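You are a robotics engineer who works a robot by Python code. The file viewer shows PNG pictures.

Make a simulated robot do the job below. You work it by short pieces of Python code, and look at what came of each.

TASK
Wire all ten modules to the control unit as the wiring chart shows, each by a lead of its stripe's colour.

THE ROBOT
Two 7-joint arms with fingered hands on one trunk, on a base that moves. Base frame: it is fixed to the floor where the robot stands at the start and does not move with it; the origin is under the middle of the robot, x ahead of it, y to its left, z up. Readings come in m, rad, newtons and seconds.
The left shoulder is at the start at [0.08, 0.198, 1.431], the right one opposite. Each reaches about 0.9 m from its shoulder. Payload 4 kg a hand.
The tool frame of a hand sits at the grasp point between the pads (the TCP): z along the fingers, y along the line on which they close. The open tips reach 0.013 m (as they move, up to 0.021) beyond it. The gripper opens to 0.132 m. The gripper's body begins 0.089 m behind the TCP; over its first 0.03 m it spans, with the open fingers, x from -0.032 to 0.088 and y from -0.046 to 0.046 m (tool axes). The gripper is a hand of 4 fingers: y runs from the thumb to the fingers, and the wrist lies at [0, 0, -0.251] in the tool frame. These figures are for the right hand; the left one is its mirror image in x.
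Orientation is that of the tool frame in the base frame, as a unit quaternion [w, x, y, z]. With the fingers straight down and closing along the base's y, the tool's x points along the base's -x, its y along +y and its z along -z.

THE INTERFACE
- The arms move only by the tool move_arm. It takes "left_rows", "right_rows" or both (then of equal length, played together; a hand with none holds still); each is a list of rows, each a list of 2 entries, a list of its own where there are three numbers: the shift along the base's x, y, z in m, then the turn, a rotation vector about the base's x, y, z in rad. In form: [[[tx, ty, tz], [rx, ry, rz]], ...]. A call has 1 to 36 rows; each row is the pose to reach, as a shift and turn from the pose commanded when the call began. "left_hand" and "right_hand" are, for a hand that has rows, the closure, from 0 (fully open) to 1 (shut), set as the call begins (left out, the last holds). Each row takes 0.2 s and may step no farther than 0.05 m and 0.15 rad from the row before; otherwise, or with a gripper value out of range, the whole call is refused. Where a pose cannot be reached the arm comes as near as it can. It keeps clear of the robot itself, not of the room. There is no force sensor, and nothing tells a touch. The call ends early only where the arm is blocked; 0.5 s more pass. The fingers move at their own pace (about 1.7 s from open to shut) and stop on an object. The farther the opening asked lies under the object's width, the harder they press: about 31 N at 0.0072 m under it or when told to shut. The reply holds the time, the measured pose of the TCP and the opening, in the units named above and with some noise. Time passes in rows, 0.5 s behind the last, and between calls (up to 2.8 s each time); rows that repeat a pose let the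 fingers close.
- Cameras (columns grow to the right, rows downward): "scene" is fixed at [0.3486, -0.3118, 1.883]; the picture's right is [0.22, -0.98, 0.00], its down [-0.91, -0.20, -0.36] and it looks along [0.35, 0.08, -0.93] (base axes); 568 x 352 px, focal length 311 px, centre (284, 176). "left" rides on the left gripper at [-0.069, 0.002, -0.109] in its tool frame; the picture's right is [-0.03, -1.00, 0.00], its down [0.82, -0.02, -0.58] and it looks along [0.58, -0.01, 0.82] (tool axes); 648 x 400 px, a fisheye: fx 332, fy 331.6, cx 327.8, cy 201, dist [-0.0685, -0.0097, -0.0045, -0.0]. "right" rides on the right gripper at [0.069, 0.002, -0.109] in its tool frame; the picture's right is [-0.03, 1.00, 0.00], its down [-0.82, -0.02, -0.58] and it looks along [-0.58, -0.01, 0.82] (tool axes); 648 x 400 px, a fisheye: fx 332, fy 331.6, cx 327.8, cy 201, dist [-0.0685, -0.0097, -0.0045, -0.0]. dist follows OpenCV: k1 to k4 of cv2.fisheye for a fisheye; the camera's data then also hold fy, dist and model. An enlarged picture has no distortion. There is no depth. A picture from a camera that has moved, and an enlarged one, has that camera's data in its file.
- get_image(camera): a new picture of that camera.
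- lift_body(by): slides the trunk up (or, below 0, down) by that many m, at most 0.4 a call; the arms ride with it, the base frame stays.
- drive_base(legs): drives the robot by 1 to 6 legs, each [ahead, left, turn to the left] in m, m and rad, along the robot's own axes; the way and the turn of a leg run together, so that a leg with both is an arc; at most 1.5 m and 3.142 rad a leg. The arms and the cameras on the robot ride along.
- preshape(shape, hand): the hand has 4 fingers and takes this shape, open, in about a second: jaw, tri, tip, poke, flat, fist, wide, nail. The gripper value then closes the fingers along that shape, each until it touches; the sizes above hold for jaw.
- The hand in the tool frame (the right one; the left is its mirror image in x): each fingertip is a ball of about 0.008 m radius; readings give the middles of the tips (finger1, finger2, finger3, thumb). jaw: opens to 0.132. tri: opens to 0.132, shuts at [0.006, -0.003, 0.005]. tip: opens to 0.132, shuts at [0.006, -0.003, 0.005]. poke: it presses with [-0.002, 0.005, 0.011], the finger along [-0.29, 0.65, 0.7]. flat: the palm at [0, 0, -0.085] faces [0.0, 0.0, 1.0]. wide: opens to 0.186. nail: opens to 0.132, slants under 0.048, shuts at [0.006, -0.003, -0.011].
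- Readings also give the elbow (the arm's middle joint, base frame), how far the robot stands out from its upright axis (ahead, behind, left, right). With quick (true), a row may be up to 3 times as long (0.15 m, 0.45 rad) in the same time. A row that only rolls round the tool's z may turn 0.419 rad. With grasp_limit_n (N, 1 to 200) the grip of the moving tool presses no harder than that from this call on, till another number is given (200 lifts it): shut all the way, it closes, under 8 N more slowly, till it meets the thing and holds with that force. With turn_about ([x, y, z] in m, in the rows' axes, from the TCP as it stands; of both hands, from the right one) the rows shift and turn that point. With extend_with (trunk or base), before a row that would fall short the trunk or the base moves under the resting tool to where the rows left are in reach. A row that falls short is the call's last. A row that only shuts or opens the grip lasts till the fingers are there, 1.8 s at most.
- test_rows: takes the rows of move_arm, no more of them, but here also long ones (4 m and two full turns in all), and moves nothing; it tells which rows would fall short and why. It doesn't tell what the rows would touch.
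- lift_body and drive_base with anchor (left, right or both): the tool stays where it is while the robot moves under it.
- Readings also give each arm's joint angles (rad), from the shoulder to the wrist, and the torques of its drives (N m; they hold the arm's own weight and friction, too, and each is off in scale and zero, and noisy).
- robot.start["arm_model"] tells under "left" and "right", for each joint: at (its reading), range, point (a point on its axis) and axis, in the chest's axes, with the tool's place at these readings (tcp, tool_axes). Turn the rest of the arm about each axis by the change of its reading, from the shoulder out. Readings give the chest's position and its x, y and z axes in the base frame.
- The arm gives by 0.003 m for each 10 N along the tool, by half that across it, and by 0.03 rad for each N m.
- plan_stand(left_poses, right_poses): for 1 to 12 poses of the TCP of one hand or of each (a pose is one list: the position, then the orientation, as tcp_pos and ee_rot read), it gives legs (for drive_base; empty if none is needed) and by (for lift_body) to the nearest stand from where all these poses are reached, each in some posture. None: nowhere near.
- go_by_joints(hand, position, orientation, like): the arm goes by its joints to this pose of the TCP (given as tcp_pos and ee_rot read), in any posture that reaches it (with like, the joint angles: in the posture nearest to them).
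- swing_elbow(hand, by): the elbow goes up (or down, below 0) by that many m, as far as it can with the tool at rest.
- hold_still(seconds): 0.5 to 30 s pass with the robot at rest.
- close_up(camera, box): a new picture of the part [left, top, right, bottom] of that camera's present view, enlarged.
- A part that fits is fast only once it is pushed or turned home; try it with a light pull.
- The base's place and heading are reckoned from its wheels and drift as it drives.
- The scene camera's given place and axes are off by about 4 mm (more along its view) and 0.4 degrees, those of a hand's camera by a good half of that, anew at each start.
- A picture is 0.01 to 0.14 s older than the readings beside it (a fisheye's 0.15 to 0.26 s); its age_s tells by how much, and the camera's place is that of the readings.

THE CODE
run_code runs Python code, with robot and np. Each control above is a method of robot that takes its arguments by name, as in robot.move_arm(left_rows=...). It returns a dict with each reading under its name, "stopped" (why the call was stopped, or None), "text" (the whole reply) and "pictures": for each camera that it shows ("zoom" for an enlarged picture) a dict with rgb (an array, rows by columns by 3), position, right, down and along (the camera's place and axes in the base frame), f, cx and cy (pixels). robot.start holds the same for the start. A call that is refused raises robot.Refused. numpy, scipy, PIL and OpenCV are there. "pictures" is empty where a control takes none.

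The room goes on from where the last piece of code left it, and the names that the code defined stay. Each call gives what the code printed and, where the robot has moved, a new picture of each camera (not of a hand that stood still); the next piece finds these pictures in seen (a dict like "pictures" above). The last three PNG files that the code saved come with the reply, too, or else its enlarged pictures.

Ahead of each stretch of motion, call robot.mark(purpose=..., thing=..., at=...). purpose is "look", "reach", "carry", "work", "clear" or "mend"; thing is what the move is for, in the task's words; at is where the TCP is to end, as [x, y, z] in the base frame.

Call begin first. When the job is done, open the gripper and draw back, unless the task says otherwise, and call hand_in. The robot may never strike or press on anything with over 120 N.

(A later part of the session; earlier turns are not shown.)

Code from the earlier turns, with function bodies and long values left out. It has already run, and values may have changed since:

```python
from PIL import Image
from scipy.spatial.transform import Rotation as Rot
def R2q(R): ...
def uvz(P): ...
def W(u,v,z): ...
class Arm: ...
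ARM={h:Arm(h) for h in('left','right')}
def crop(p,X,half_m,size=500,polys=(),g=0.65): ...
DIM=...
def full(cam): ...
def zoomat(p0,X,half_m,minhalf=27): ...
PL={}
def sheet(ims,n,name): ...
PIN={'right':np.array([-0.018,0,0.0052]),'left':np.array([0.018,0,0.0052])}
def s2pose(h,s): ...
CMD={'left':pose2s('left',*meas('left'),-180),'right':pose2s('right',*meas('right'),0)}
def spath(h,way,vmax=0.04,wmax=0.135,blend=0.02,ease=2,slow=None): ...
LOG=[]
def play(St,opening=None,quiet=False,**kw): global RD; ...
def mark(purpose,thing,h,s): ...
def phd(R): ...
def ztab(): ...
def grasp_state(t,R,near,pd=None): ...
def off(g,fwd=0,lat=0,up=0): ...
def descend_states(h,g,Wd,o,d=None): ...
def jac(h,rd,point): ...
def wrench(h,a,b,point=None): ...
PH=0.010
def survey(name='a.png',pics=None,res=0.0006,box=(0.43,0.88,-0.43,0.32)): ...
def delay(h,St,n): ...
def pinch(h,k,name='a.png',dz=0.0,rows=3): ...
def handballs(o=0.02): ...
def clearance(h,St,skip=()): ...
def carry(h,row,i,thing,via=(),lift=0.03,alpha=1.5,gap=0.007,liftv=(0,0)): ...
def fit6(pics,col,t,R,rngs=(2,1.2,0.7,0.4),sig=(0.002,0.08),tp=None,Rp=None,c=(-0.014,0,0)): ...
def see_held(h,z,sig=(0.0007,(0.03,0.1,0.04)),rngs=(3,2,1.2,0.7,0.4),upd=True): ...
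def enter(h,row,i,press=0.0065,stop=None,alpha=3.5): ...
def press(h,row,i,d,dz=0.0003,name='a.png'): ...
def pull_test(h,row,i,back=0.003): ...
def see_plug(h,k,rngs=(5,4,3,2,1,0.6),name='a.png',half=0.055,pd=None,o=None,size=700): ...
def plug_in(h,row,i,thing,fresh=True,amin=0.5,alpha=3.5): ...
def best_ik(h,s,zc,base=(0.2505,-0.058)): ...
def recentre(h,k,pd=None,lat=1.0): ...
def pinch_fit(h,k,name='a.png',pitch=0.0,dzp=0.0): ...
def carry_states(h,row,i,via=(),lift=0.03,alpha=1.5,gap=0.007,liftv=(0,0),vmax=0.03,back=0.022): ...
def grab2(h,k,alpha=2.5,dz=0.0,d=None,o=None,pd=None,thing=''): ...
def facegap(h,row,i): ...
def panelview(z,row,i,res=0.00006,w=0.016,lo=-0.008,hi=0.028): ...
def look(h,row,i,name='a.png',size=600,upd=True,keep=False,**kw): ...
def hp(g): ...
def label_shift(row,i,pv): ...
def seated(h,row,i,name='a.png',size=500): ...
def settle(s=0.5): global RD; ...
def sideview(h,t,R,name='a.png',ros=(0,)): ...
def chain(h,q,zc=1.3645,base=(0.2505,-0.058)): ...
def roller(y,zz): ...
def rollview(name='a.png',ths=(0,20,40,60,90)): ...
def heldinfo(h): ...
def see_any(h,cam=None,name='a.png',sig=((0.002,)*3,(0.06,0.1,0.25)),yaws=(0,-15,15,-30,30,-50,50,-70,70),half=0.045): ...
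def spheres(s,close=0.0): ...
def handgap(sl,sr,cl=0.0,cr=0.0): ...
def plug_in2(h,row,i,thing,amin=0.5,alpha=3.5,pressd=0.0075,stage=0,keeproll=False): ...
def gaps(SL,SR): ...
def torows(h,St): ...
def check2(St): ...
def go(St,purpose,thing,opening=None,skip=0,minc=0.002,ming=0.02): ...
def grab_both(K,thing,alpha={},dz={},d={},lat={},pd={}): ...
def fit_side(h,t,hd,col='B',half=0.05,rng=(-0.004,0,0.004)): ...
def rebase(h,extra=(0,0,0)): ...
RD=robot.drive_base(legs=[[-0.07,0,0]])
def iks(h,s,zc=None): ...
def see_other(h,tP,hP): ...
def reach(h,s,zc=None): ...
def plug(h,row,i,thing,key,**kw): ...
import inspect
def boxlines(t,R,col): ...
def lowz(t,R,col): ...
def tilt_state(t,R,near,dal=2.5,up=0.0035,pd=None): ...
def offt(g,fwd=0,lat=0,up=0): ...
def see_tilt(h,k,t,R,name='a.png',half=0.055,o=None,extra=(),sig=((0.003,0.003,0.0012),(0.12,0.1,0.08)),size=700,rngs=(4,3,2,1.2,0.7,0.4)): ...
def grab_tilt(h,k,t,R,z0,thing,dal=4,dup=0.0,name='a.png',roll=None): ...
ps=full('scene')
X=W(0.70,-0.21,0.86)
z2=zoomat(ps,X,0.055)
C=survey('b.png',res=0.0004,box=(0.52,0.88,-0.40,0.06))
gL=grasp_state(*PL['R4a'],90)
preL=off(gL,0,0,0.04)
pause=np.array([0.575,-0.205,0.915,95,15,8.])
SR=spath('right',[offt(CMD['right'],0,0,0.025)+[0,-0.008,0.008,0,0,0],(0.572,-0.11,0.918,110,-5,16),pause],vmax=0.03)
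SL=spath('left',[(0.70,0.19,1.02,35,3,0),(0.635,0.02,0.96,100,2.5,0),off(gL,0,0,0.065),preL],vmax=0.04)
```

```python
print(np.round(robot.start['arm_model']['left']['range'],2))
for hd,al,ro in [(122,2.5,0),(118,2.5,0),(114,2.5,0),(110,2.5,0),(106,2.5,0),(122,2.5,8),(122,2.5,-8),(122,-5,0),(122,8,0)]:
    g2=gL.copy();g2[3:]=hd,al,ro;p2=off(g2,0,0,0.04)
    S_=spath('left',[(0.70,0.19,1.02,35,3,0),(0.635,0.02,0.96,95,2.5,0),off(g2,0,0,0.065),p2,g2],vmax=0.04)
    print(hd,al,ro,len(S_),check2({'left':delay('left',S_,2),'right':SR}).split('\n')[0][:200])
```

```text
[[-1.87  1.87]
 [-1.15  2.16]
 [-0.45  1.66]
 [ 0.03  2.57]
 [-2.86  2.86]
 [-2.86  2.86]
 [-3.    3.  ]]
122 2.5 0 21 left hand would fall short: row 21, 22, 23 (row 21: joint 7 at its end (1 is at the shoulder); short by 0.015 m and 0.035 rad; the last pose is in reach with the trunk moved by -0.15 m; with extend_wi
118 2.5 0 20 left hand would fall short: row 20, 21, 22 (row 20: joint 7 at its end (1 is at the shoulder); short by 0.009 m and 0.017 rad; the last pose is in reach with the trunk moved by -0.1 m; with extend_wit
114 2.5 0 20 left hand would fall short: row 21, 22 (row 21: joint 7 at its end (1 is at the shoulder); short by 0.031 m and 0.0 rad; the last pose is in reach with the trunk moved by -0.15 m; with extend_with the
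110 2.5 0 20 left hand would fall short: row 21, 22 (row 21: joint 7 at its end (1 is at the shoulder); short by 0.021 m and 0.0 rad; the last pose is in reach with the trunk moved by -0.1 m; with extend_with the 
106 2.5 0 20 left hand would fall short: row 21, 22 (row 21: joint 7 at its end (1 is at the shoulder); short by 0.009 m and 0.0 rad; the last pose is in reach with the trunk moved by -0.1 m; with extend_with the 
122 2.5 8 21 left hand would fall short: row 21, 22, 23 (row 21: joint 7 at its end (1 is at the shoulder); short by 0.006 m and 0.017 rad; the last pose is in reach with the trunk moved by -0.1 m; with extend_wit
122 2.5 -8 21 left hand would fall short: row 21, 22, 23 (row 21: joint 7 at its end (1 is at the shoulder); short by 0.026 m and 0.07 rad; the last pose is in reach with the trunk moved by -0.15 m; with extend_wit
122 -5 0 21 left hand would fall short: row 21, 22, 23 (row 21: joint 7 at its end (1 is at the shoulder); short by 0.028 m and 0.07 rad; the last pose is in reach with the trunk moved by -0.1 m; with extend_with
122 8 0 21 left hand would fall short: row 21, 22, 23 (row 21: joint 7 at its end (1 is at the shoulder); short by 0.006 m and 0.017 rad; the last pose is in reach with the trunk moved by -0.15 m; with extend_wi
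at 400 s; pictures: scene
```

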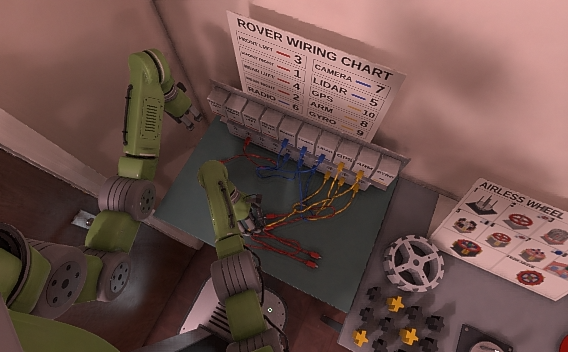

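```python
for h in ('left','right'):
    Q=np.array([l[h+'_joint angles'] for l in LOG if h+'_joint angles' in l]);print(h,Q.min(0).round(2),Q.max(0).round(2))
print(sorted(set(np.round([l['chest position'][2] for l in LOG],2))))
for hd,al,ro in [(100,2.5,0),(90,2.5,0),(60,2.5,0),(110,8,8),(116,8,10),(122,10,12)]:
    g2=gL.copy();g2[3:]=hd,al,ro;p2=off(g2,0,0,0.04)
    S_=spath('left',[(0.70,0.19,1.02,35,3,0),(0.635,0.02,0.96,min(95,hd),2.5,0),off(g2,0,0,0.065),p2,g2],vmax=0.04)
    print(hd,al,ro,len(S_),check2({'left':delay('left',S_,2),'right':SR}).split('\n')[0][:260])
```

```text
left [-0.71 -0.87 -0.13  0.62  1.12  0.84 -2.9 ] [0.28 1.02 1.45 1.78 2.62 2.73 2.9 ]
right [-0.8  -0.66  0.04  0.14  1.11  0.74 -1.11] [0.53 0.83 1.65 1.81 2.67 2.88 1.7 ]
[np.float64(1.36), np.float64(1.37), np.float64(1.38), np.float64(1.43)]
100 2.5 0 20 every row is in reach
90 2.5 0 19 every row is in reach
60 2.5 0 17 every row is in reach
110 8 8 20 left hand would fall short: row 22 (row 22: joint 7 at its end (1 is at the shoulder); short by 0.012 m and 0.0 rad; the last pose is in reach with the trunk moved by -0.1 m; with extend_with the robot looks for a place from which the rows are in reach)
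116 8 10 20 left hand would fall short: row 21, 22 (row 21: joint 7 at its end (1 is at the shoulder); short by 0.009 m and 0.0 rad; the last pose is in reach with the trunk moved by -0.1 m; with extend_with the robot looks for a place from which the rows are in reach)
122 10 12 21 left hand would fall short: row 22, 23 (row 22: joint 6, 7 at its end (1 is at the shoulder); short by 0.019 m and 0.0 rad; the last pose is in reach with the trunk moved by -0.1 m; with extend_with the robot looks for a place from which the rows are in reach)
at 400 s; pictures: scene
```

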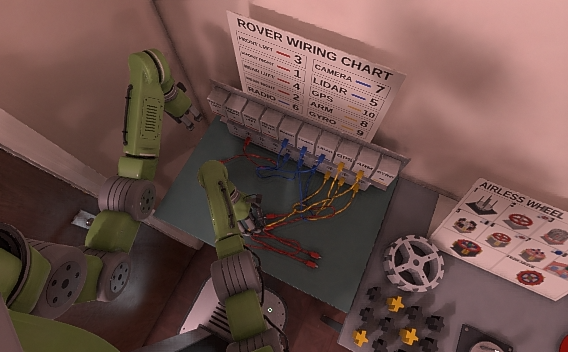

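```python
def best(h,s,zc):
    sol=[x for x in iks(h,np.array(s,float),zc) if x[1][5]>0]
    if not sol: return '  -  '
    return '%.2f/%d'%(max(x[0] for x in sol),len(sol))
poses=[('left','R4a',gL),('right','pause15',pause),('right','pause2',[0.575,-0.225,0.915,95,2,0]),('right','GYRO',[0.825,-0.348,0.994,0,3.5,0]),('right','GYROpre',[0.72,-0.32,1.02,10,0,0]),
('left','port4',[0.825,0.018,0.889,0,2,-8]),('right','port4',[0.825,0.018,0.889,0,2,-8]),('right','port3',[0.825,0.07,0.889,0,2,0]),('left','port3',[0.825,0.07,0.889,0,2,0]),('left','port1',[0.825,0.174,0.889,0,2,0]),
('left','FL',[0.825,0.228,0.994,0,3,0]),('left','FR',[0.825,0.164,0.994,0,3,0]),('left','RL',[0.825,0.1,0.994,0,3,0]),('right','RL',[0.825,0.1,0.994,0,3,0]),('left','RR',[0.825,0.036,0.994,0,3,0]),('right','RR',[0.825,0.036,0.994,0,3,0]),
('left','R2a',[0.527,0.01,0.85,106,2.5,0]),('right','R2a',[0.527,0.01,0.85,106,2.5,0]),('right','R3a',[0.569,-0.252,0.85,-86,2.5,0]),('left','R3a',[0.569,-0.252,0.85,-86,2.5,0]),('left','R1a',[0.72,0.183,0.85,127,2.5,0]),('right','R1a',[0.72,0.183,0.85,127,2.5,0])]
zs=[1.43,1.374,1.32,1.27,1.22];print(' '*16,zs)
for h,nm,s in poses: print('%-6s%-9s'%(h,nm),[best(h,s,zc) for zc in zs])
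for zc in (1.32,1.27,1.22):
    print(zc);[print('  ',round(x[0],2),np.round(x[1],2)) for x in iks('left',gL,zc)[::3] if x[1][5]>0]
```

```text
[1.43, 1.374, 1.32, 1.27, 1.22]
left  R4a       ['0.36/15', '0.36/17', '0.30/10', '0.20/5', '0.08/3']
right pause15   ['0.41/19', '0.32/6', '0.11/2', '  -  ', '  -  ']
right pause2    ['0.54/19', '0.43/10', '0.21/4', '  -  ', '  -  ']
right GYRO      ['0.54/14', '0.54/15', '0.46/9', '0.35/5', '0.18/2']
right GYROpre   ['0.42/9', '0.22/4', '0.08/1', '  -  ', '  -  ']
left  port4     ['0.15/10', '0.28/12', '0.42/14', '0.46/15', '0.48/11']
right port4     ['  -  ', '  -  ', '0.42/8', '0.53/8', '0.50/9']
right port3     ['  -  ', '  -  ', '  -  ', '0.40/7', '0.51/8']
left  port3     ['0.31/10', '0.44/13', '0.55/14', '0.56/15', '0.43/8']
left  port1     ['0.31/11', '0.45/13', '0.56/15', '0.53/15', '0.46/8']
left  FL        ['0.55/14', '0.55/15', '0.45/8', '0.35/4', '0.17/2']
left  FR        ['0.56/15', '0.53/16', '0.43/8', '0.30/5', '0.22/3']
left  RL        ['0.56/15', '0.54/16', '0.44/8', '0.32/5', '0.23/3']
right RL        ['  -  ', '  -  ', '0.42/7', '0.44/7', '0.43/7']
left  RR        ['0.56/14', '0.55/15', '0.42/9', '0.31/5', '0.19/3']
right RR        ['0.37/8', '0.50/10', '0.55/11', '0.46/11', '0.33/7']
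left  R2a       ['0.17/8', '0.08/10', '0.16/5', '0.16/4', '0.04/1']
right R2a       ['0.40/19', '0.53/19', '0.51/19', '0.34/7', '0.16/3']
right R3a       ['0.51/19', '0.59/19', '0.48/12', '0.32/6', '0.11/1']
left  R3a       ['0.30/14', '0.44/16', '0.54/17', '0.54/18', '0.42/9']
left  R1a       ['0.03/1', '0.07/8', '0.30/14', '0.29/10', '0.27/7']
right R1a       ['  -  ', '  -  ', '  -  ', '  -  ', '0.36/7']
1.32
   0.05 [-0.57  0.03  0.71  1.12  2.18  2.44 -2.95]
   0.17 [-0.57 -0.09  1.02  0.82  2.3   2.27 -2.83]
   0.3 [-0.57 -0.16  1.34  0.45  2.43  2.05 -2.7 ]
1.27
   0.14 [-0.57 -0.16  1.34  0.6   2.27  2.31 -2.86]
1.22
at 400 s; pictures: none, as the robot has not moved
```

```python
for x in iks('left',CMD['left']): 
    if x[1][5]>0 and abs(x[1][2]-1.14)<0.06: print(np.round(x[1],2))
SRfar=spath('right',[(0.6,-0.2,0.95,70,0,0),(0.72,-0.33,1.02,10,0,0)],vmax=0.04)
def tst(way,SR_=SRfar,rep=0):
    S_=spath('left',way,vmax=0.04);S_=np.r_[S_,np.repeat(S_[-1:],rep,0)];return len(S_),check2({'left':delay('left',S_,2),'right':SR_}).split('\n')[0][:230]
print(tst([(0.70,0.19,1.02,35,3,0),(0.635,0.02,0.96,95,2.5,0),off(gL,0,0,0.065),preL,gL]))
print(tst([(0.70,0.19,1.02,35,3,0),(0.635,0.02,0.96,95,2.5,0),off(gL,0,0,0.065),preL,gL],rep=8))
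print(tst([(0.72,0.19,0.98,15,3,0),(0.70,0.05,0.89,40,2.5,0),(0.66,-0.04,0.885,80,2.5,0),preL,gL]))
print(tst([(0.70,0.19,0.98,15,3,0),(0.6,0.05,0.89,40,2.5,0),(0.6,-0.04,0.885,80,2.5,0),preL,gL]))
p_,R_=s2pose('left',gL);print(robot.plan_stand(left_poses=[list(p_)+list(R2q(R_))])['text'])
```

```text
[0.28 0.13 1.13 0.78 2.14 2.57 0.09]
(21, 'left hand would fall short: row 21, 22, 23 (row 21: joint 7 at its end (1 is at the shoulder); short by 0.015 m and 0.035 rad; the last pose is in reach with the trunk moved by -0.15 m; with extend_with the robot looks for a place')
(29, 'left hand would fall short: row 21, 22, 23, 24, 25, 26, 27, 28, 29, 30, 31 (row 21: joint 7 at its end (1 is at the shoulder); short by 0.015 m and 0.035 rad; the last pose is in reach with the trunk moved by -0.15 m; with extend_')
(21, 'left hand would fall short: row 21, 22, 23 (row 21: joint 7 at its end (1 is at the shoulder); short by 0.006 m and 0.122 rad; the last pose is in reach with the trunk moved by -0.15 m; with extend_with the robot looks for a place')
(21, 'left hand would fall short: row 21, 22, 23 (row 21: joint 7 at its end (1 is at the shoulder); short by 0.007 m and 0.105 rad; the last pose is in reach with the trunk moved by -0.15 m; with extend_with the robot looks for a place')
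legs: []
by: -0.2
at 400 s; pictures: scene
```

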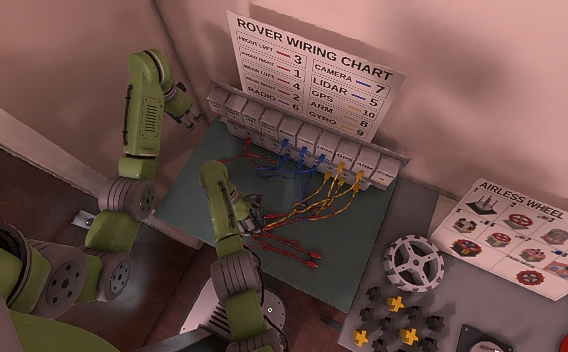

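```python
def rev_state(t,R,near,pd=0.015,al=0):
    P=uvz(t-pd*R[:,0]);hd=phd(R)+180;return np.array([P[0],P[1],ztab()+PH-0.0005,near+(hd-near+180)%360-180,al,0])
gL=rev_state(*PL['R4a'],-50);preL=off(gL,0,0,0.04)
pause=np.array([0.58,-0.22,0.915,95,4,2.])
SR=spath('right',[offt(CMD['right'],0,0,0.025)+[0,-0.008,0.008,0,0,0],(0.572,-0.11,0.918,110,-10,16),pause],vmax=0.03)
SL=delay('left',spath('left',[(0.71,0.19,1.02,-20,3,0),(0.635,0.0,0.95,-52,1,0),off(gL,0,0,0.062),preL],vmax=0.04),2)
print(gL,gaps(SL,SR),handgap(gL,pause),check2({'left':np.r_[SL,[gL]],'right':SR}).split('\n')[0])
ok=go({'left':SL,'right':SR},'reach','red lead caught in the yellow and blue loops',{'left':0.0215})
if ok:
    settle();t_,R_,n_,z_=see_plug('left','R4a')
```

```text
[  0.6222  -0.0725   0.8496 -57.9539   0.       0.    ] 0.0901 (0.0947, (np.int64(35), np.int64(33))) every row is in reach
left t=404.1 [ 0.6231 -0.0723  0.888 ] [-57.8  -0.2  -0.3] err mm [ 0.9  0.2 -1.5] deg [ 0.2 -0.2 -0.3] w=20.6 q [-0.52 -0.27  1.03  1.04  2.32  2.27  0.26]
right t=404.1 [ 0.5796 -0.22    0.9128] [94.9  3.7  2. ] err mm [-0.4 -0.  -2.2] deg [-0.1 -0.3 -0. ] w=6.8 q [ 0.   -0.74  1.42  1.11  2.36  2.31 -0.92]
R4a left [ 0.6117 -0.0601] hd 123.2 moved [-2.5 -0.4] n 67 res 0.12 | free dz 3.7 ypr [-0.1 -1.5  0.2] 85
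at 405 s; pictures: scene, right, left, a.png
```

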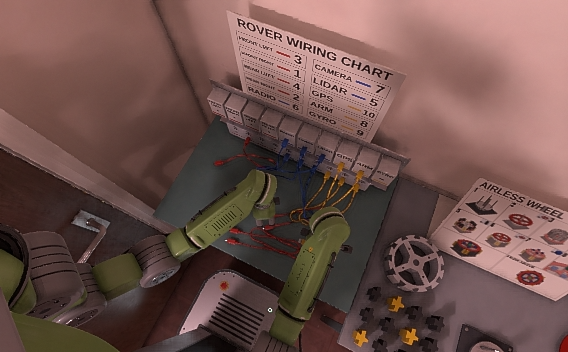

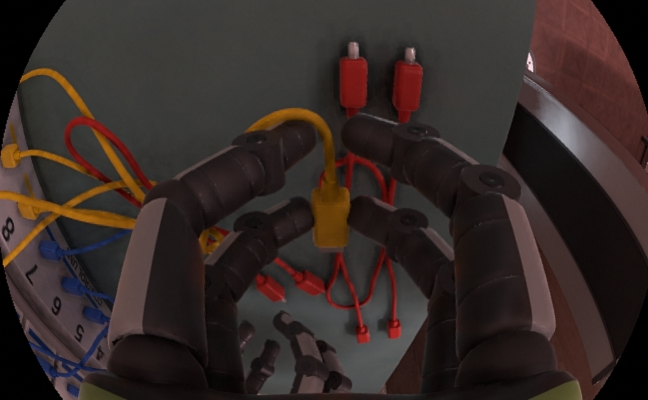

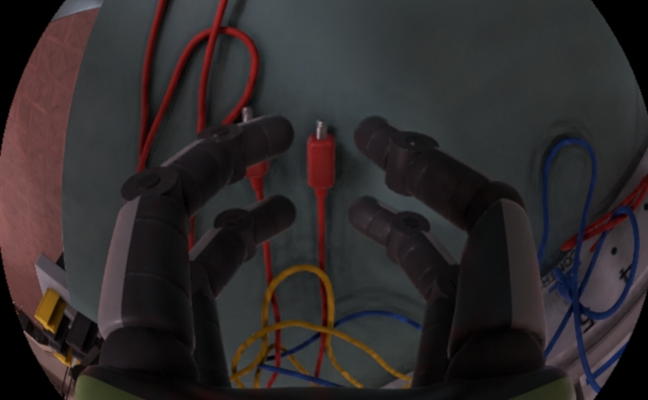

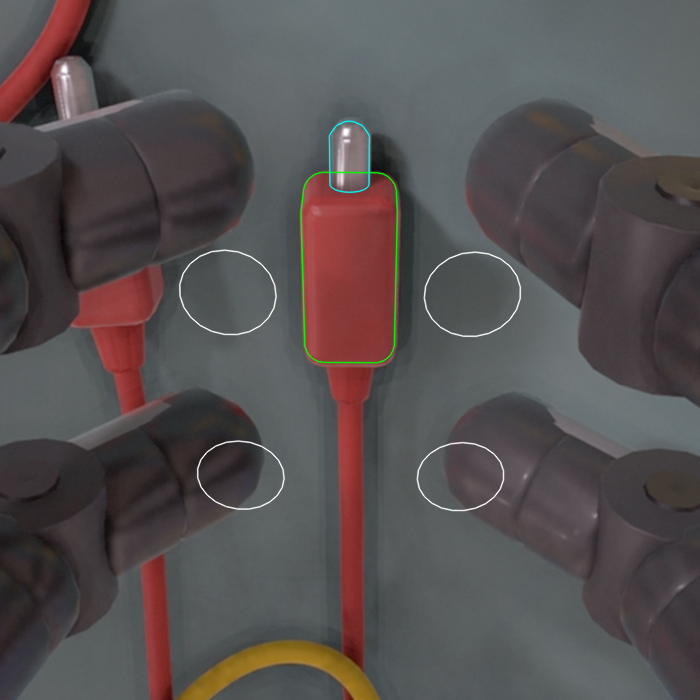

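```python
gL=rev_state(*PL['R4a'],-50,pd=0.014);gL[2]+=0.002
S=descend_states('left',gL,DIM['R']['W'],0.0215,None);mark('reach','red lead caught in the yellow and blue loops','left',gL);b=LOG[-1]
play({'left':S},quiet=True);print(wrench('left',b,LOG[-1])[0].round(1))
play({'left':[gL]*3},{'left':DIM['R']['W']-0.0075});print(wrench('left',b,LOG[-1])[0].round(1))
ps=full('scene');X=W(0.69,-0.19,0.86);z2=zoomat(ps,X,0.075);Image.fromarray(crop(z2,X,0.08,900,[])).save('a.png')
pl=full('left');z3=zoomat(pl,W(*gL[:3]),0.035);Image.fromarray(crop(z3,W(*gL[:3]),0.035,600,[])).save('b.png')
```

```text
[-0.1 -0.2 -1.1]
left t=407.9 [ 0.6198 -0.0723  0.8508] [-56.7  -0.2  -0.1] err mm [ 0.4 -0.4 -0.7] deg [ 0.1 -0.2 -0.1] w=9.8 q [-0.52 -0.24  0.91  1.05  2.4   2.14  0.36]
[ 0.3 -0.2 -0.3]
at 408 s; pictures: scene, left, a.png, b.png
```

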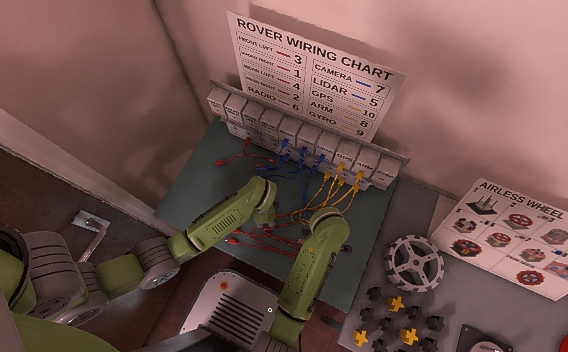

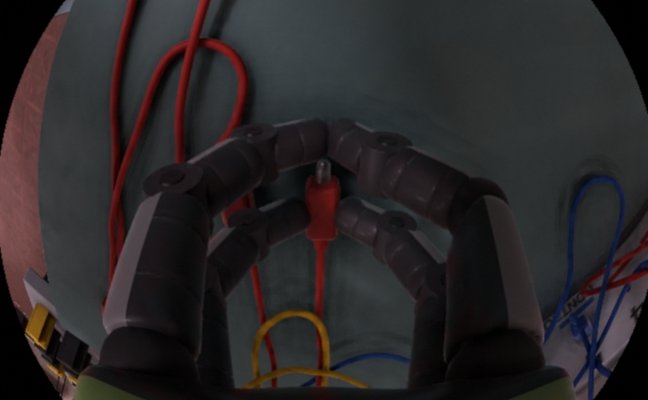

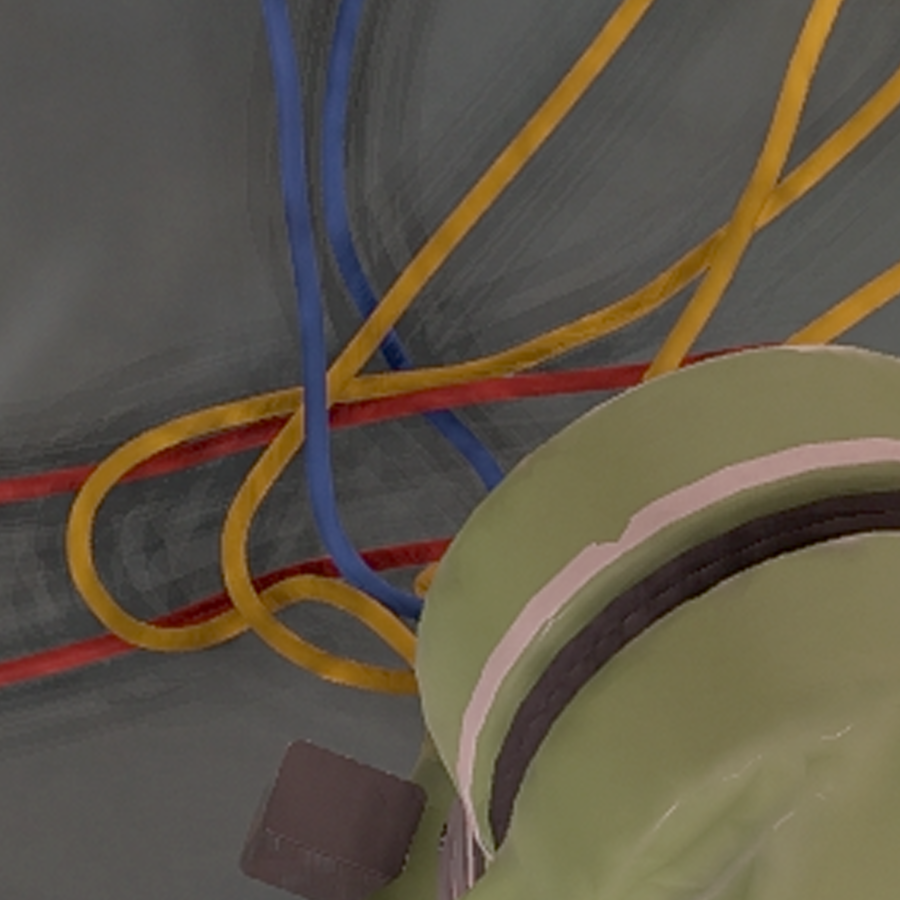

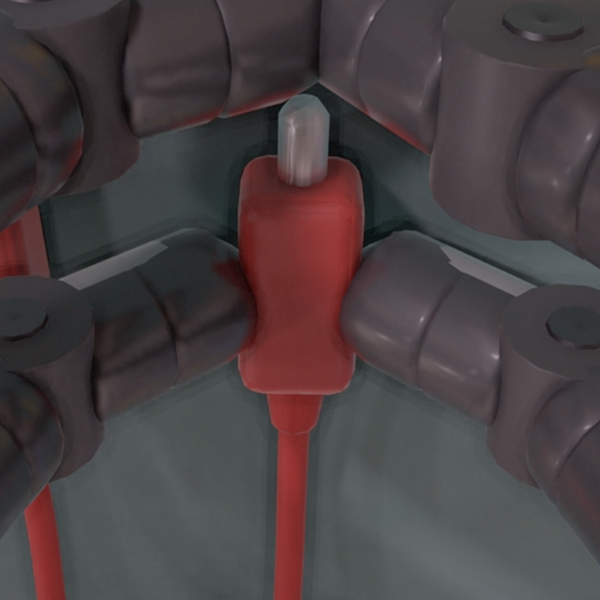

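```python
def tangle(X=(0.68,-0.17,0.86),half=0.1):
    X=W(*X);ims=[]
    for cam in ('scene','left','right'):
        p=full(cam);z=zoomat(p,X,half)
        if z is not None: ims.append(crop(z,X,half,660,[]))
    sheet(ims,len(ims),'a.png')
S=spath('left',[CMD['left']+[-0.006,0.012,0.012,0,2,0],(0.59,0.045,0.874,-68,8,0)],vmax=0.016)
ok=go({'left':S},'work','red lead: draw it out of the loops');tangle()
```

```text
left t=410.4 [0.5904 0.0439 0.8747] [-67.8   8.   -0.1] err mm [ 0.4 -1.1  0.7] deg [ 0.2  0.  -0.1] w=9.8 q [-0.15 -0.63  1.05  1.36  2.54  2.12 -0.17]
at 411 s; pictures: scene, left, a.png
```

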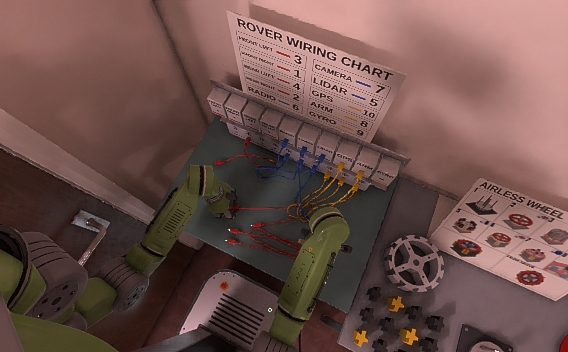

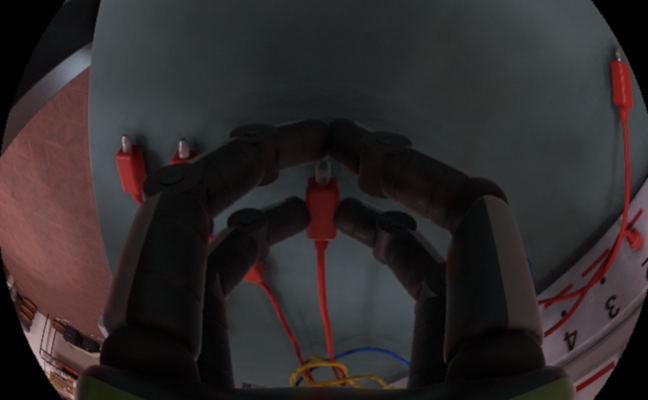

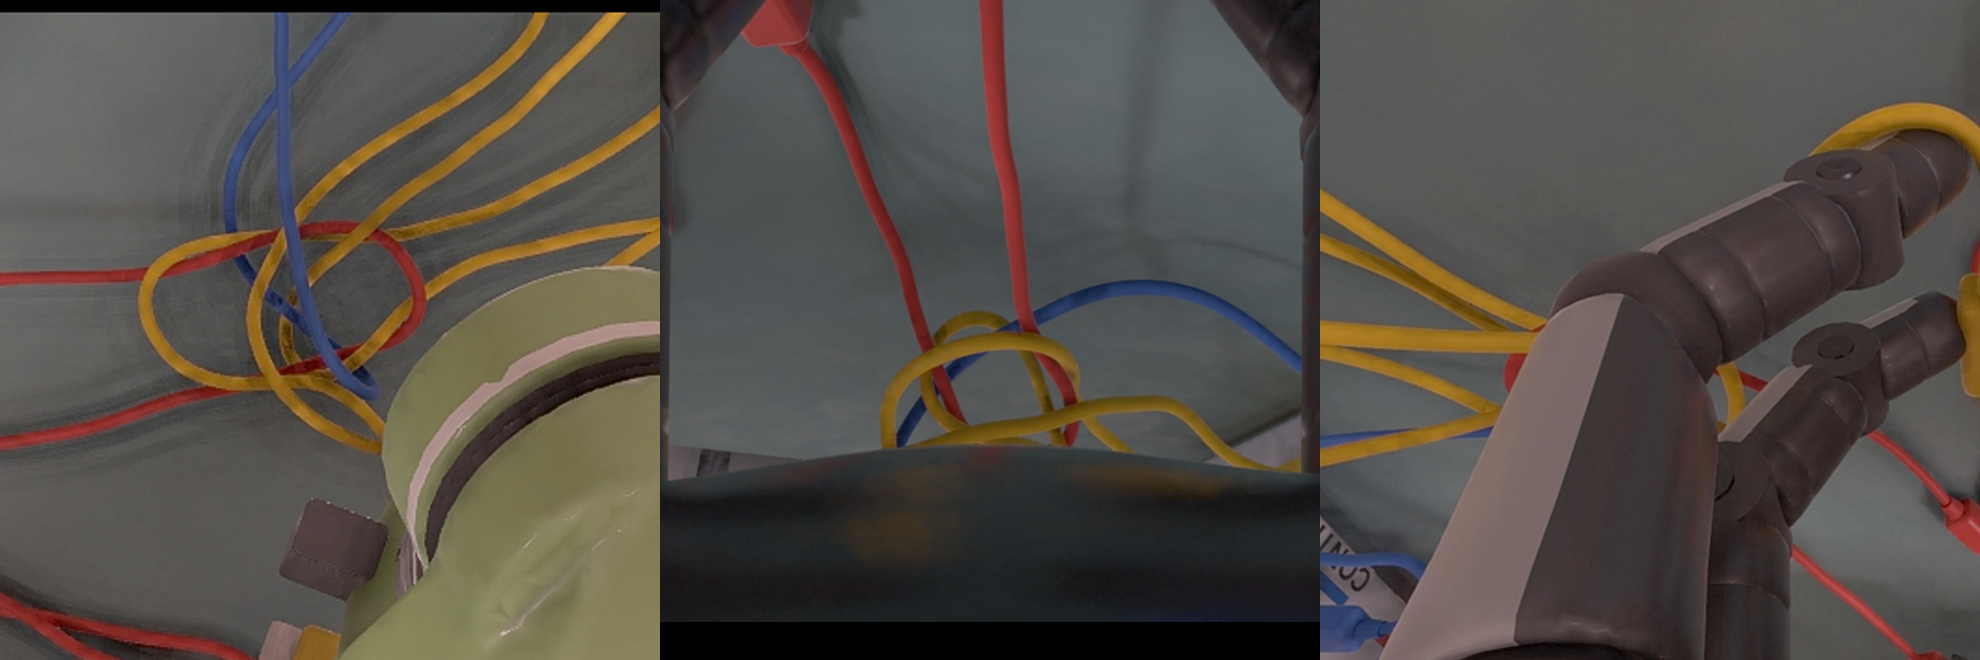

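```python
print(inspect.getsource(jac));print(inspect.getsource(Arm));print(len(LOG))
C=survey('a.png',res=0.0004,box=(0.50,0.88,-0.40,0.12))
```

```text
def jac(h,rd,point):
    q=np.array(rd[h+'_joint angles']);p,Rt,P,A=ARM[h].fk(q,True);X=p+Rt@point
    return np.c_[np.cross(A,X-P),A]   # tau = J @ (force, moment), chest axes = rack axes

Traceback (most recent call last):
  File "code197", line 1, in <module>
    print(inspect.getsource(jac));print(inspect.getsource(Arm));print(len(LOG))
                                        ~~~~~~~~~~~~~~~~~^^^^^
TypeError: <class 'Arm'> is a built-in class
at 411 s; pictures: none, as the robot has not moved
```

```python
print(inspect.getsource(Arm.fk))
GM={}
def gfeat(h,q):
    p,Rt,P,A=ARM[h].fk(np.array(q),True);m=robot.start['arm_model'][h];dq=np.array(q)-np.array(m['at']);A0=np.array(m['axis'])
    Rs=[];Rc=np.eye(3)
    for j in range(7):
        Rc=Rc@Rot.from_rotvec(A0[j]/np.linalg.norm(A0[j])*dq[j]).as_matrix();Rs.append(Rc)
    X=np.zeros((7,28));g=np.array([0,0,9.81])
    for i in range(7):
        for j in range(i+1):
            X[j,4*i]=A[j]@np.cross(P[i]-P[j],g)
            for k in range(3): X[j,4*i+1+k]=A[j]@np.cross(Rs[i][:,k],g)
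    return X
for h in ('left','right'):
    Q=np.array([l[h+'_joint angles'] for l in LOG]);T=np.array([l[h+'_joint torques'] for l in LOG])
    mv=np.r_[np.zeros((1,7)),np.diff(Q,axis=0)];keep=np.abs(mv).max(1)>0.004
    X=np.array([gfeat(h,q) for q in Q[keep]]);GM[h]=[]
    for j in range(7):
        F_=np.c_[X[:,j,:],np.ones(len(X))];w=np.ones(len(X))
        for it in range(12):
            c=np.linalg.solve((F_*w[:,None]).T@F_+1e-4*np.eye(F_.shape[1]),(F_*w[:,None]).T@T[keep,j]);r=T[keep,j]-F_@c;s=max(1.48*np.median(np.abs(r)),0.01);w=1/(1+(r/(1.5*s))**2)**2
        GM[h].append((c,s))
    print(h,keep.sum(),[round(s,3) for c,s in GM[h]])
def force(h,l=None):
    l=l or LOG[-1];X=gfeat(h,l[h+'_joint angles']);dt=np.array([l[h+'_joint torques'][j]-np.r_[X[j],1]@GM[h][j][0] for j in range(7)]);sg=np.array([s for c,s in GM[h]])
    J=jac(h,l,PIN[h])[:,:3];F_=np.linalg.lstsq(J/sg[:,None],dt/sg,rcond=None)[0];return F_.round(1)
for l in LOG[-5:]: print(force('left',l),force('right',l))
C=survey('a.png',res=0.0004,box=(0.50,0.88,-0.40,0.12))
```

```text
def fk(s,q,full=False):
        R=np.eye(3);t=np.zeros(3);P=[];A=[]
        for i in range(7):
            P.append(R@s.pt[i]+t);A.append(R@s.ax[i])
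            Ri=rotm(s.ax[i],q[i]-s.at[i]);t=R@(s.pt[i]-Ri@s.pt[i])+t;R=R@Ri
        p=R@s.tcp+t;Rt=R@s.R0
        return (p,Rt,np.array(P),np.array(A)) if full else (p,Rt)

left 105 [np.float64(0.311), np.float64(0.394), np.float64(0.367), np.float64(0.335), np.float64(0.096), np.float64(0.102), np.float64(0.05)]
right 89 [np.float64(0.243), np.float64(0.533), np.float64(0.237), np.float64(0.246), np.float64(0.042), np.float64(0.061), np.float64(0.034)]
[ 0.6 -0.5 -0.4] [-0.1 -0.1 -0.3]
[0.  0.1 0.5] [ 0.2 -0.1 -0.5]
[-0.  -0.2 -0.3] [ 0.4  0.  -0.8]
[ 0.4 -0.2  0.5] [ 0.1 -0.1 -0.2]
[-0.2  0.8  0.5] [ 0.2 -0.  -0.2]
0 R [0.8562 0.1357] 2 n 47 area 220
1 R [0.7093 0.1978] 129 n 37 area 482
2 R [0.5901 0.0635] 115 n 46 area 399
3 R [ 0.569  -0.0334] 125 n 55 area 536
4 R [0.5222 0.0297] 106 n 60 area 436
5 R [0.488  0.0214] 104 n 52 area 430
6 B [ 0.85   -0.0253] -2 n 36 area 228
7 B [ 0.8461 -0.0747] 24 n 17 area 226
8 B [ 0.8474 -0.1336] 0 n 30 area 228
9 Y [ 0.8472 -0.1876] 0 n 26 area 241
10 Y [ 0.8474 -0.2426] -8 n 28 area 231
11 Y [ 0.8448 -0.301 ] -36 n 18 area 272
at 411 s; pictures: a.png
```

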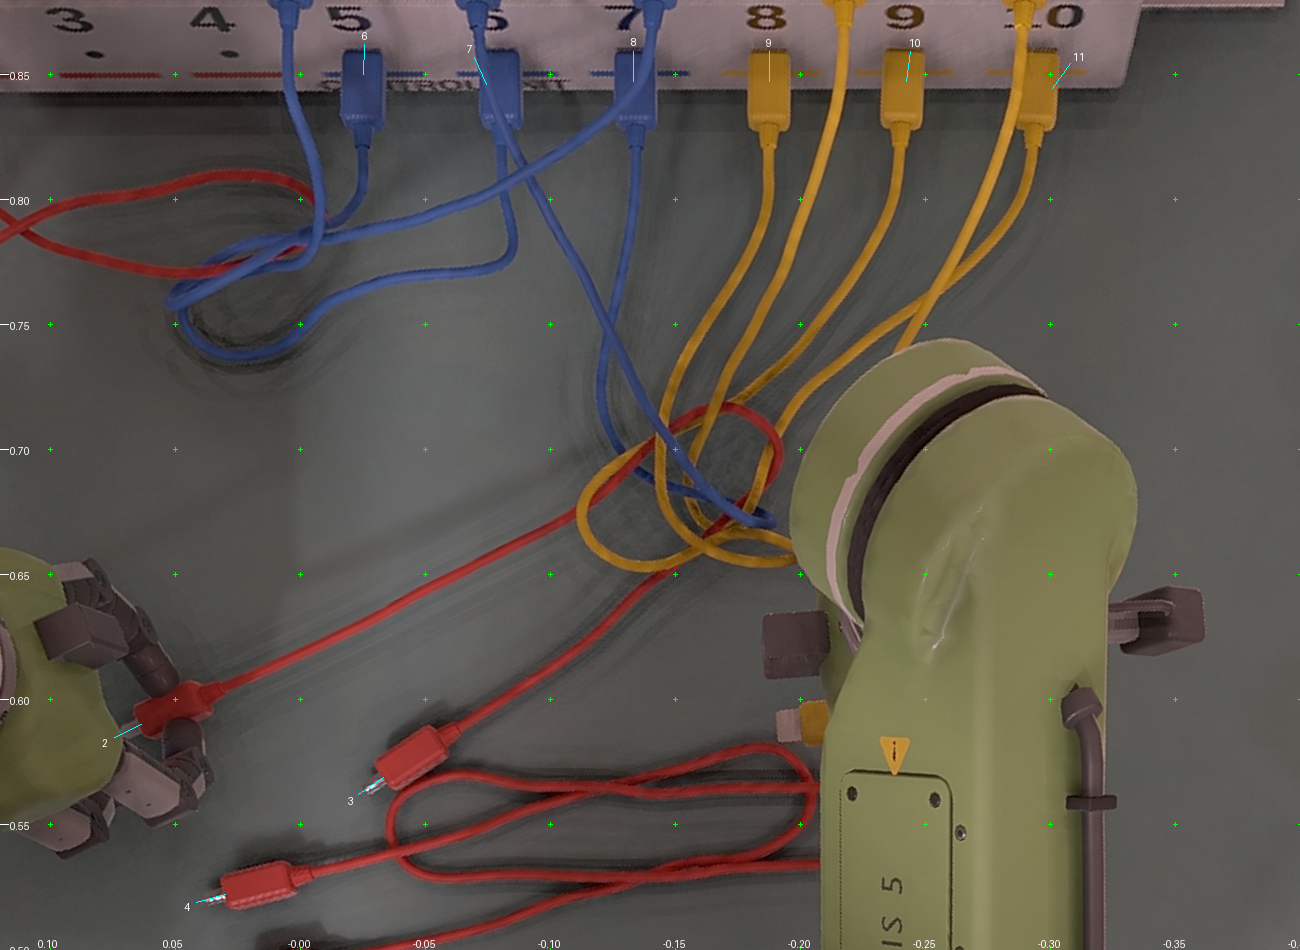

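```python
def pull(h,S,thing,n=4,fmax=2.5):
    tx=check2({h:S})
    if 'every row' not in tx: print(tx);return False
    mark('work',thing,h,S[-1])
    for a in range(0,len(S),n):
        if not play({h:S[a:a+n]},quiet=True): return False
        F=force(h);print(CMD[h][:3].round(3),F,force('right' if h=='left' else 'left'))
        if np.linalg.norm(F)>fmax: print('FORCE');return False
    return True
S=spath('left',[(0.602,0.135,0.88,-76,6,0)],vmax=0.012,ease=0)
pull('left',S,'red lead: draw it out of the loops');C=survey('a.png',res=0.0004,box=(0.50,0.88,-0.34,0.18))
```

```text
[0.596 0.09  0.877] [-1.4  2.1  2. ] [ 0.3 -0.1 -0.6]
FORCE
0 R [0.8565 0.1358] 2 n 51 area 213
1 R [0.7093 0.1979] 128 n 41 area 477
2 R [0.5979 0.1104] 111 n 43 area 410
3 R [ 0.5684 -0.0324] 124 n 54 area 539
4 R [0.5221 0.0298] 107 n 63 area 434
5 R [0.488  0.0214] 104 n 51 area 435
6 B [ 0.8501 -0.0251] -1 n 37 area 226
7 B [ 0.8461 -0.0746] 24 n 14 area 224
8 B [ 0.8498 -0.1341] 0 n 36 area 231
9 Y [ 0.8472 -0.1877] 0 n 30 area 239
10 Y [ 0.8474 -0.2411] -4 n 22 area 235
11 Y [ 0.8442 -0.2997] -36 n 27 area 272
at 414 s; pictures: scene, left, a.png
```

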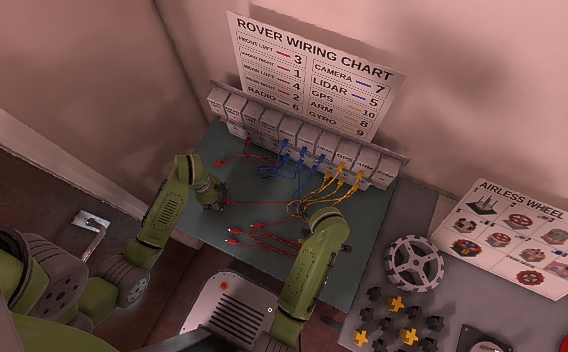

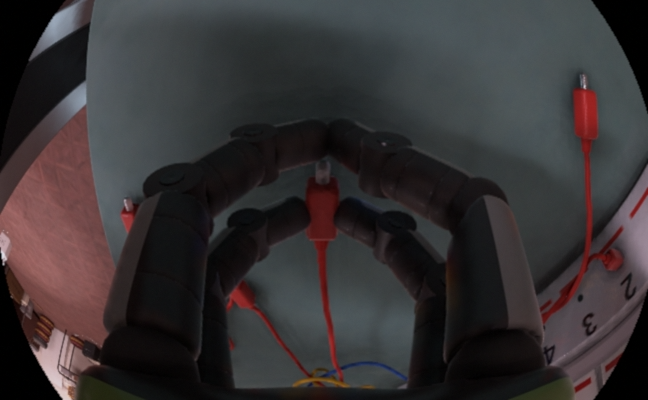

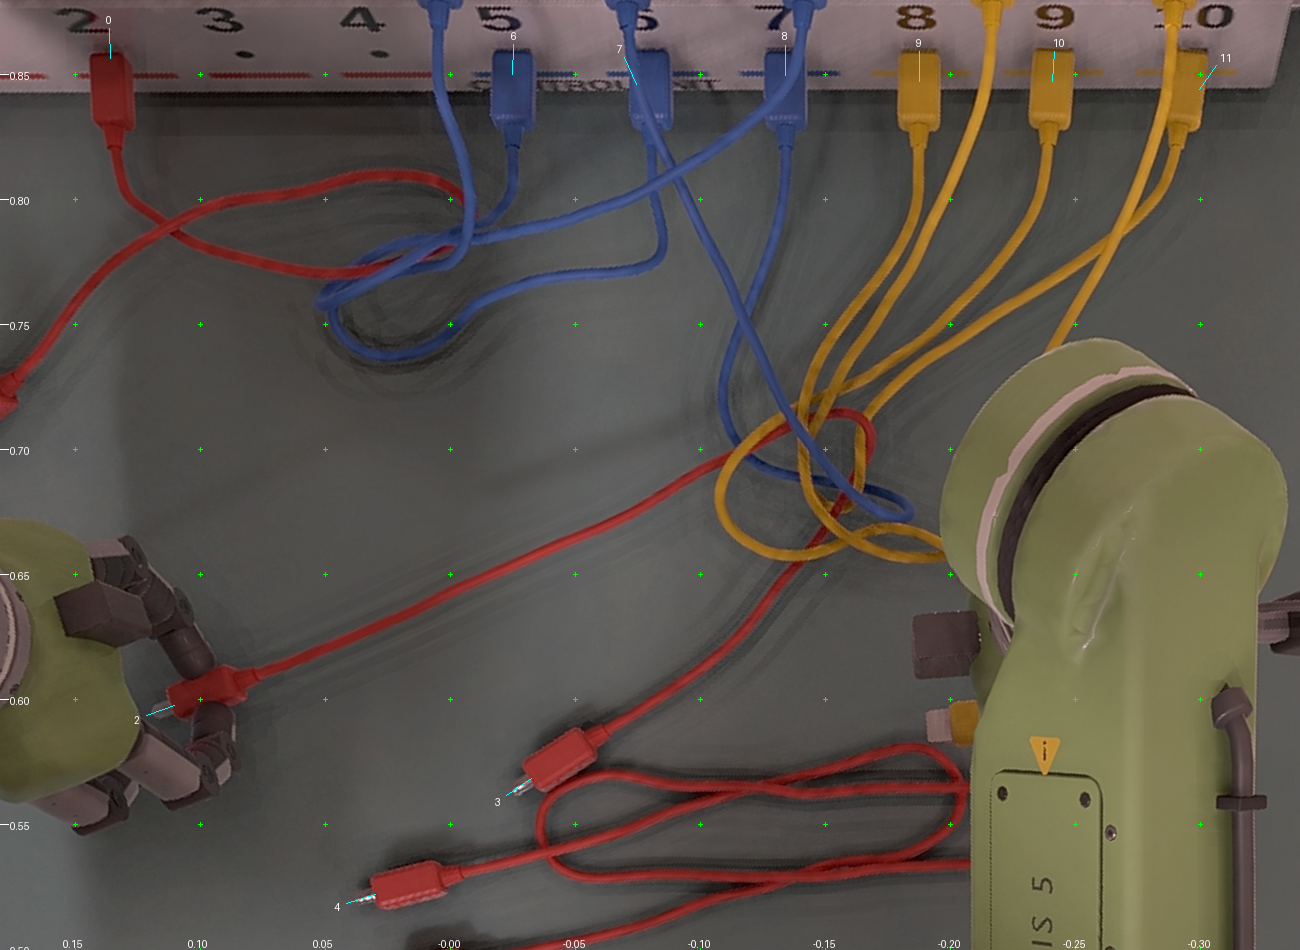

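```python
ps=full('scene');X=W(0.69,-0.15,0.86);z2=zoomat(ps,X,0.05);Image.fromarray(crop(z2,X,0.055,1000,[])).save('a.png')
pr=full('right');Image.fromarray(pr['rgb']).resize((1296,800)).save('b.png')
print([force('left',l) for l in LOG[-4:]])
```

```text
[array([-0. , -0.2, -0.3]), array([ 0.4, -0.2,  0.5]), array([-0.2,  0.8,  0.5]), array([-1.4,  2.1,  2. ])]
at 417 s; pictures: a.png, b.png
```

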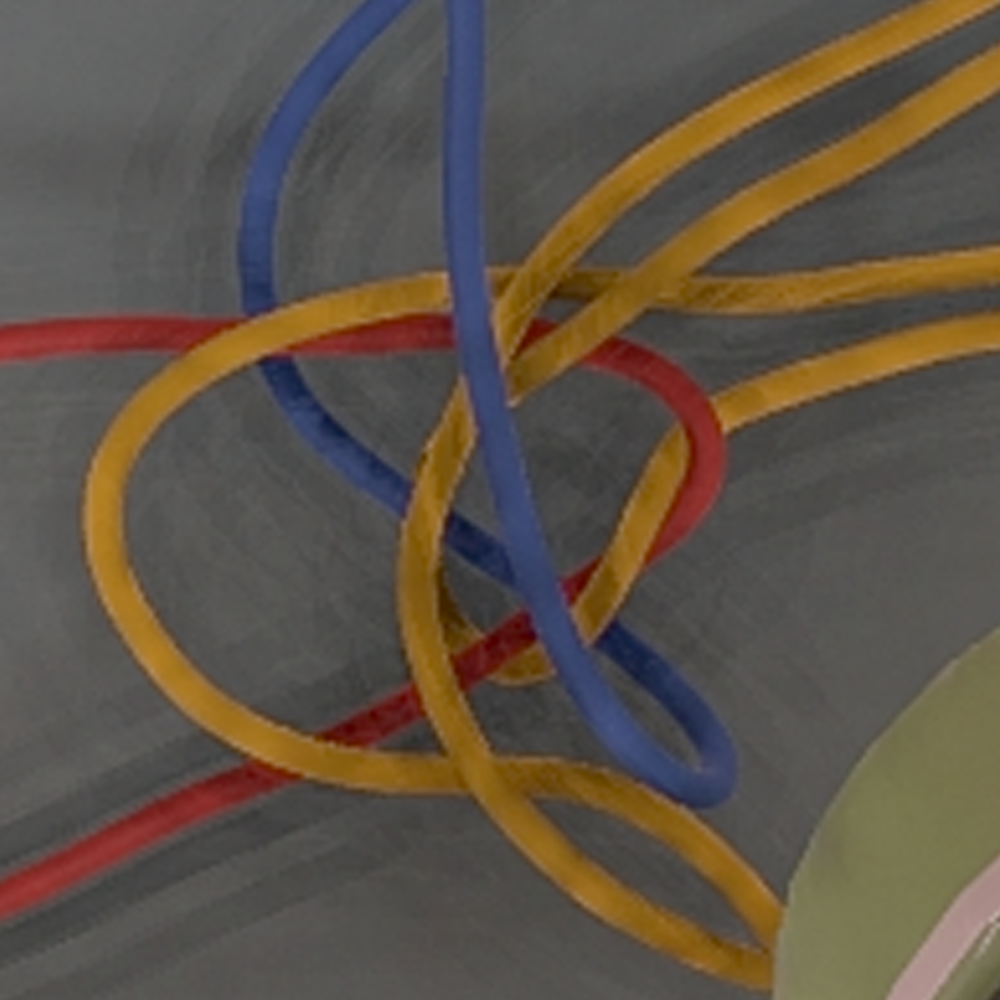

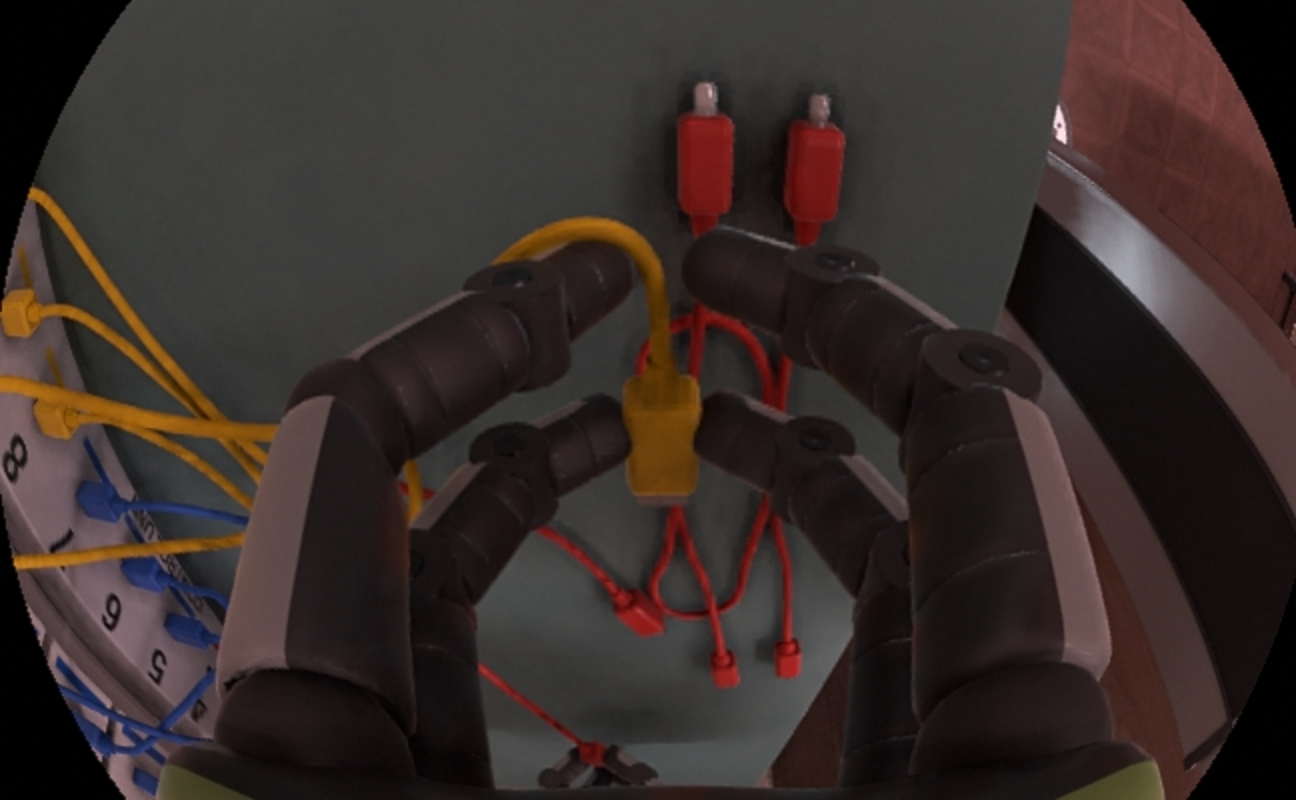

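```python
S=spath('left',[(0.602,0.145,0.88,-74,6,0)],vmax=0.01,ease=0)
pull('left',S,'red lead: draw it out of the loops',n=3,fmax=4.5);C=survey('a.png',res=0.0004,box=(0.50,0.88,-0.34,0.18))
```

```text
[0.599 0.117 0.878] [-0.   2.  -0.2] [ 0.2 -0.2 -0.1]
[0.602 0.145 0.88 ] [-1.4  2.8  1.4] [ 0.1 -0.2 -0.3]
0 R [0.8472 0.1363] 8 n 22 area 239
1 R [0.7096 0.1978] 126 n 39 area 484
2 R [0.6046 0.1672] 110 n 43 area 411
3 R [ 0.57   -0.0354] 135 n 65 area 479
4 R [0.5222 0.0297] 107 n 64 area 433
5 R [0.4879 0.0214] 105 n 49 area 437
6 B [ 0.85   -0.0253] -1 n 37 area 220
7 B [ 0.8468 -0.0765] 16 n 13 area 223
8 B [ 0.8498 -0.134 ] 0 n 37 area 231
9 Y [ 0.8472 -0.1876] 0 n 30 area 239
10 Y [ 0.8474 -0.2419] -8 n 19 area 224
11 Y [ 0.8377 -0.2936] -28 n 27 area 486
at 424 s; pictures: scene, left, a.png
```

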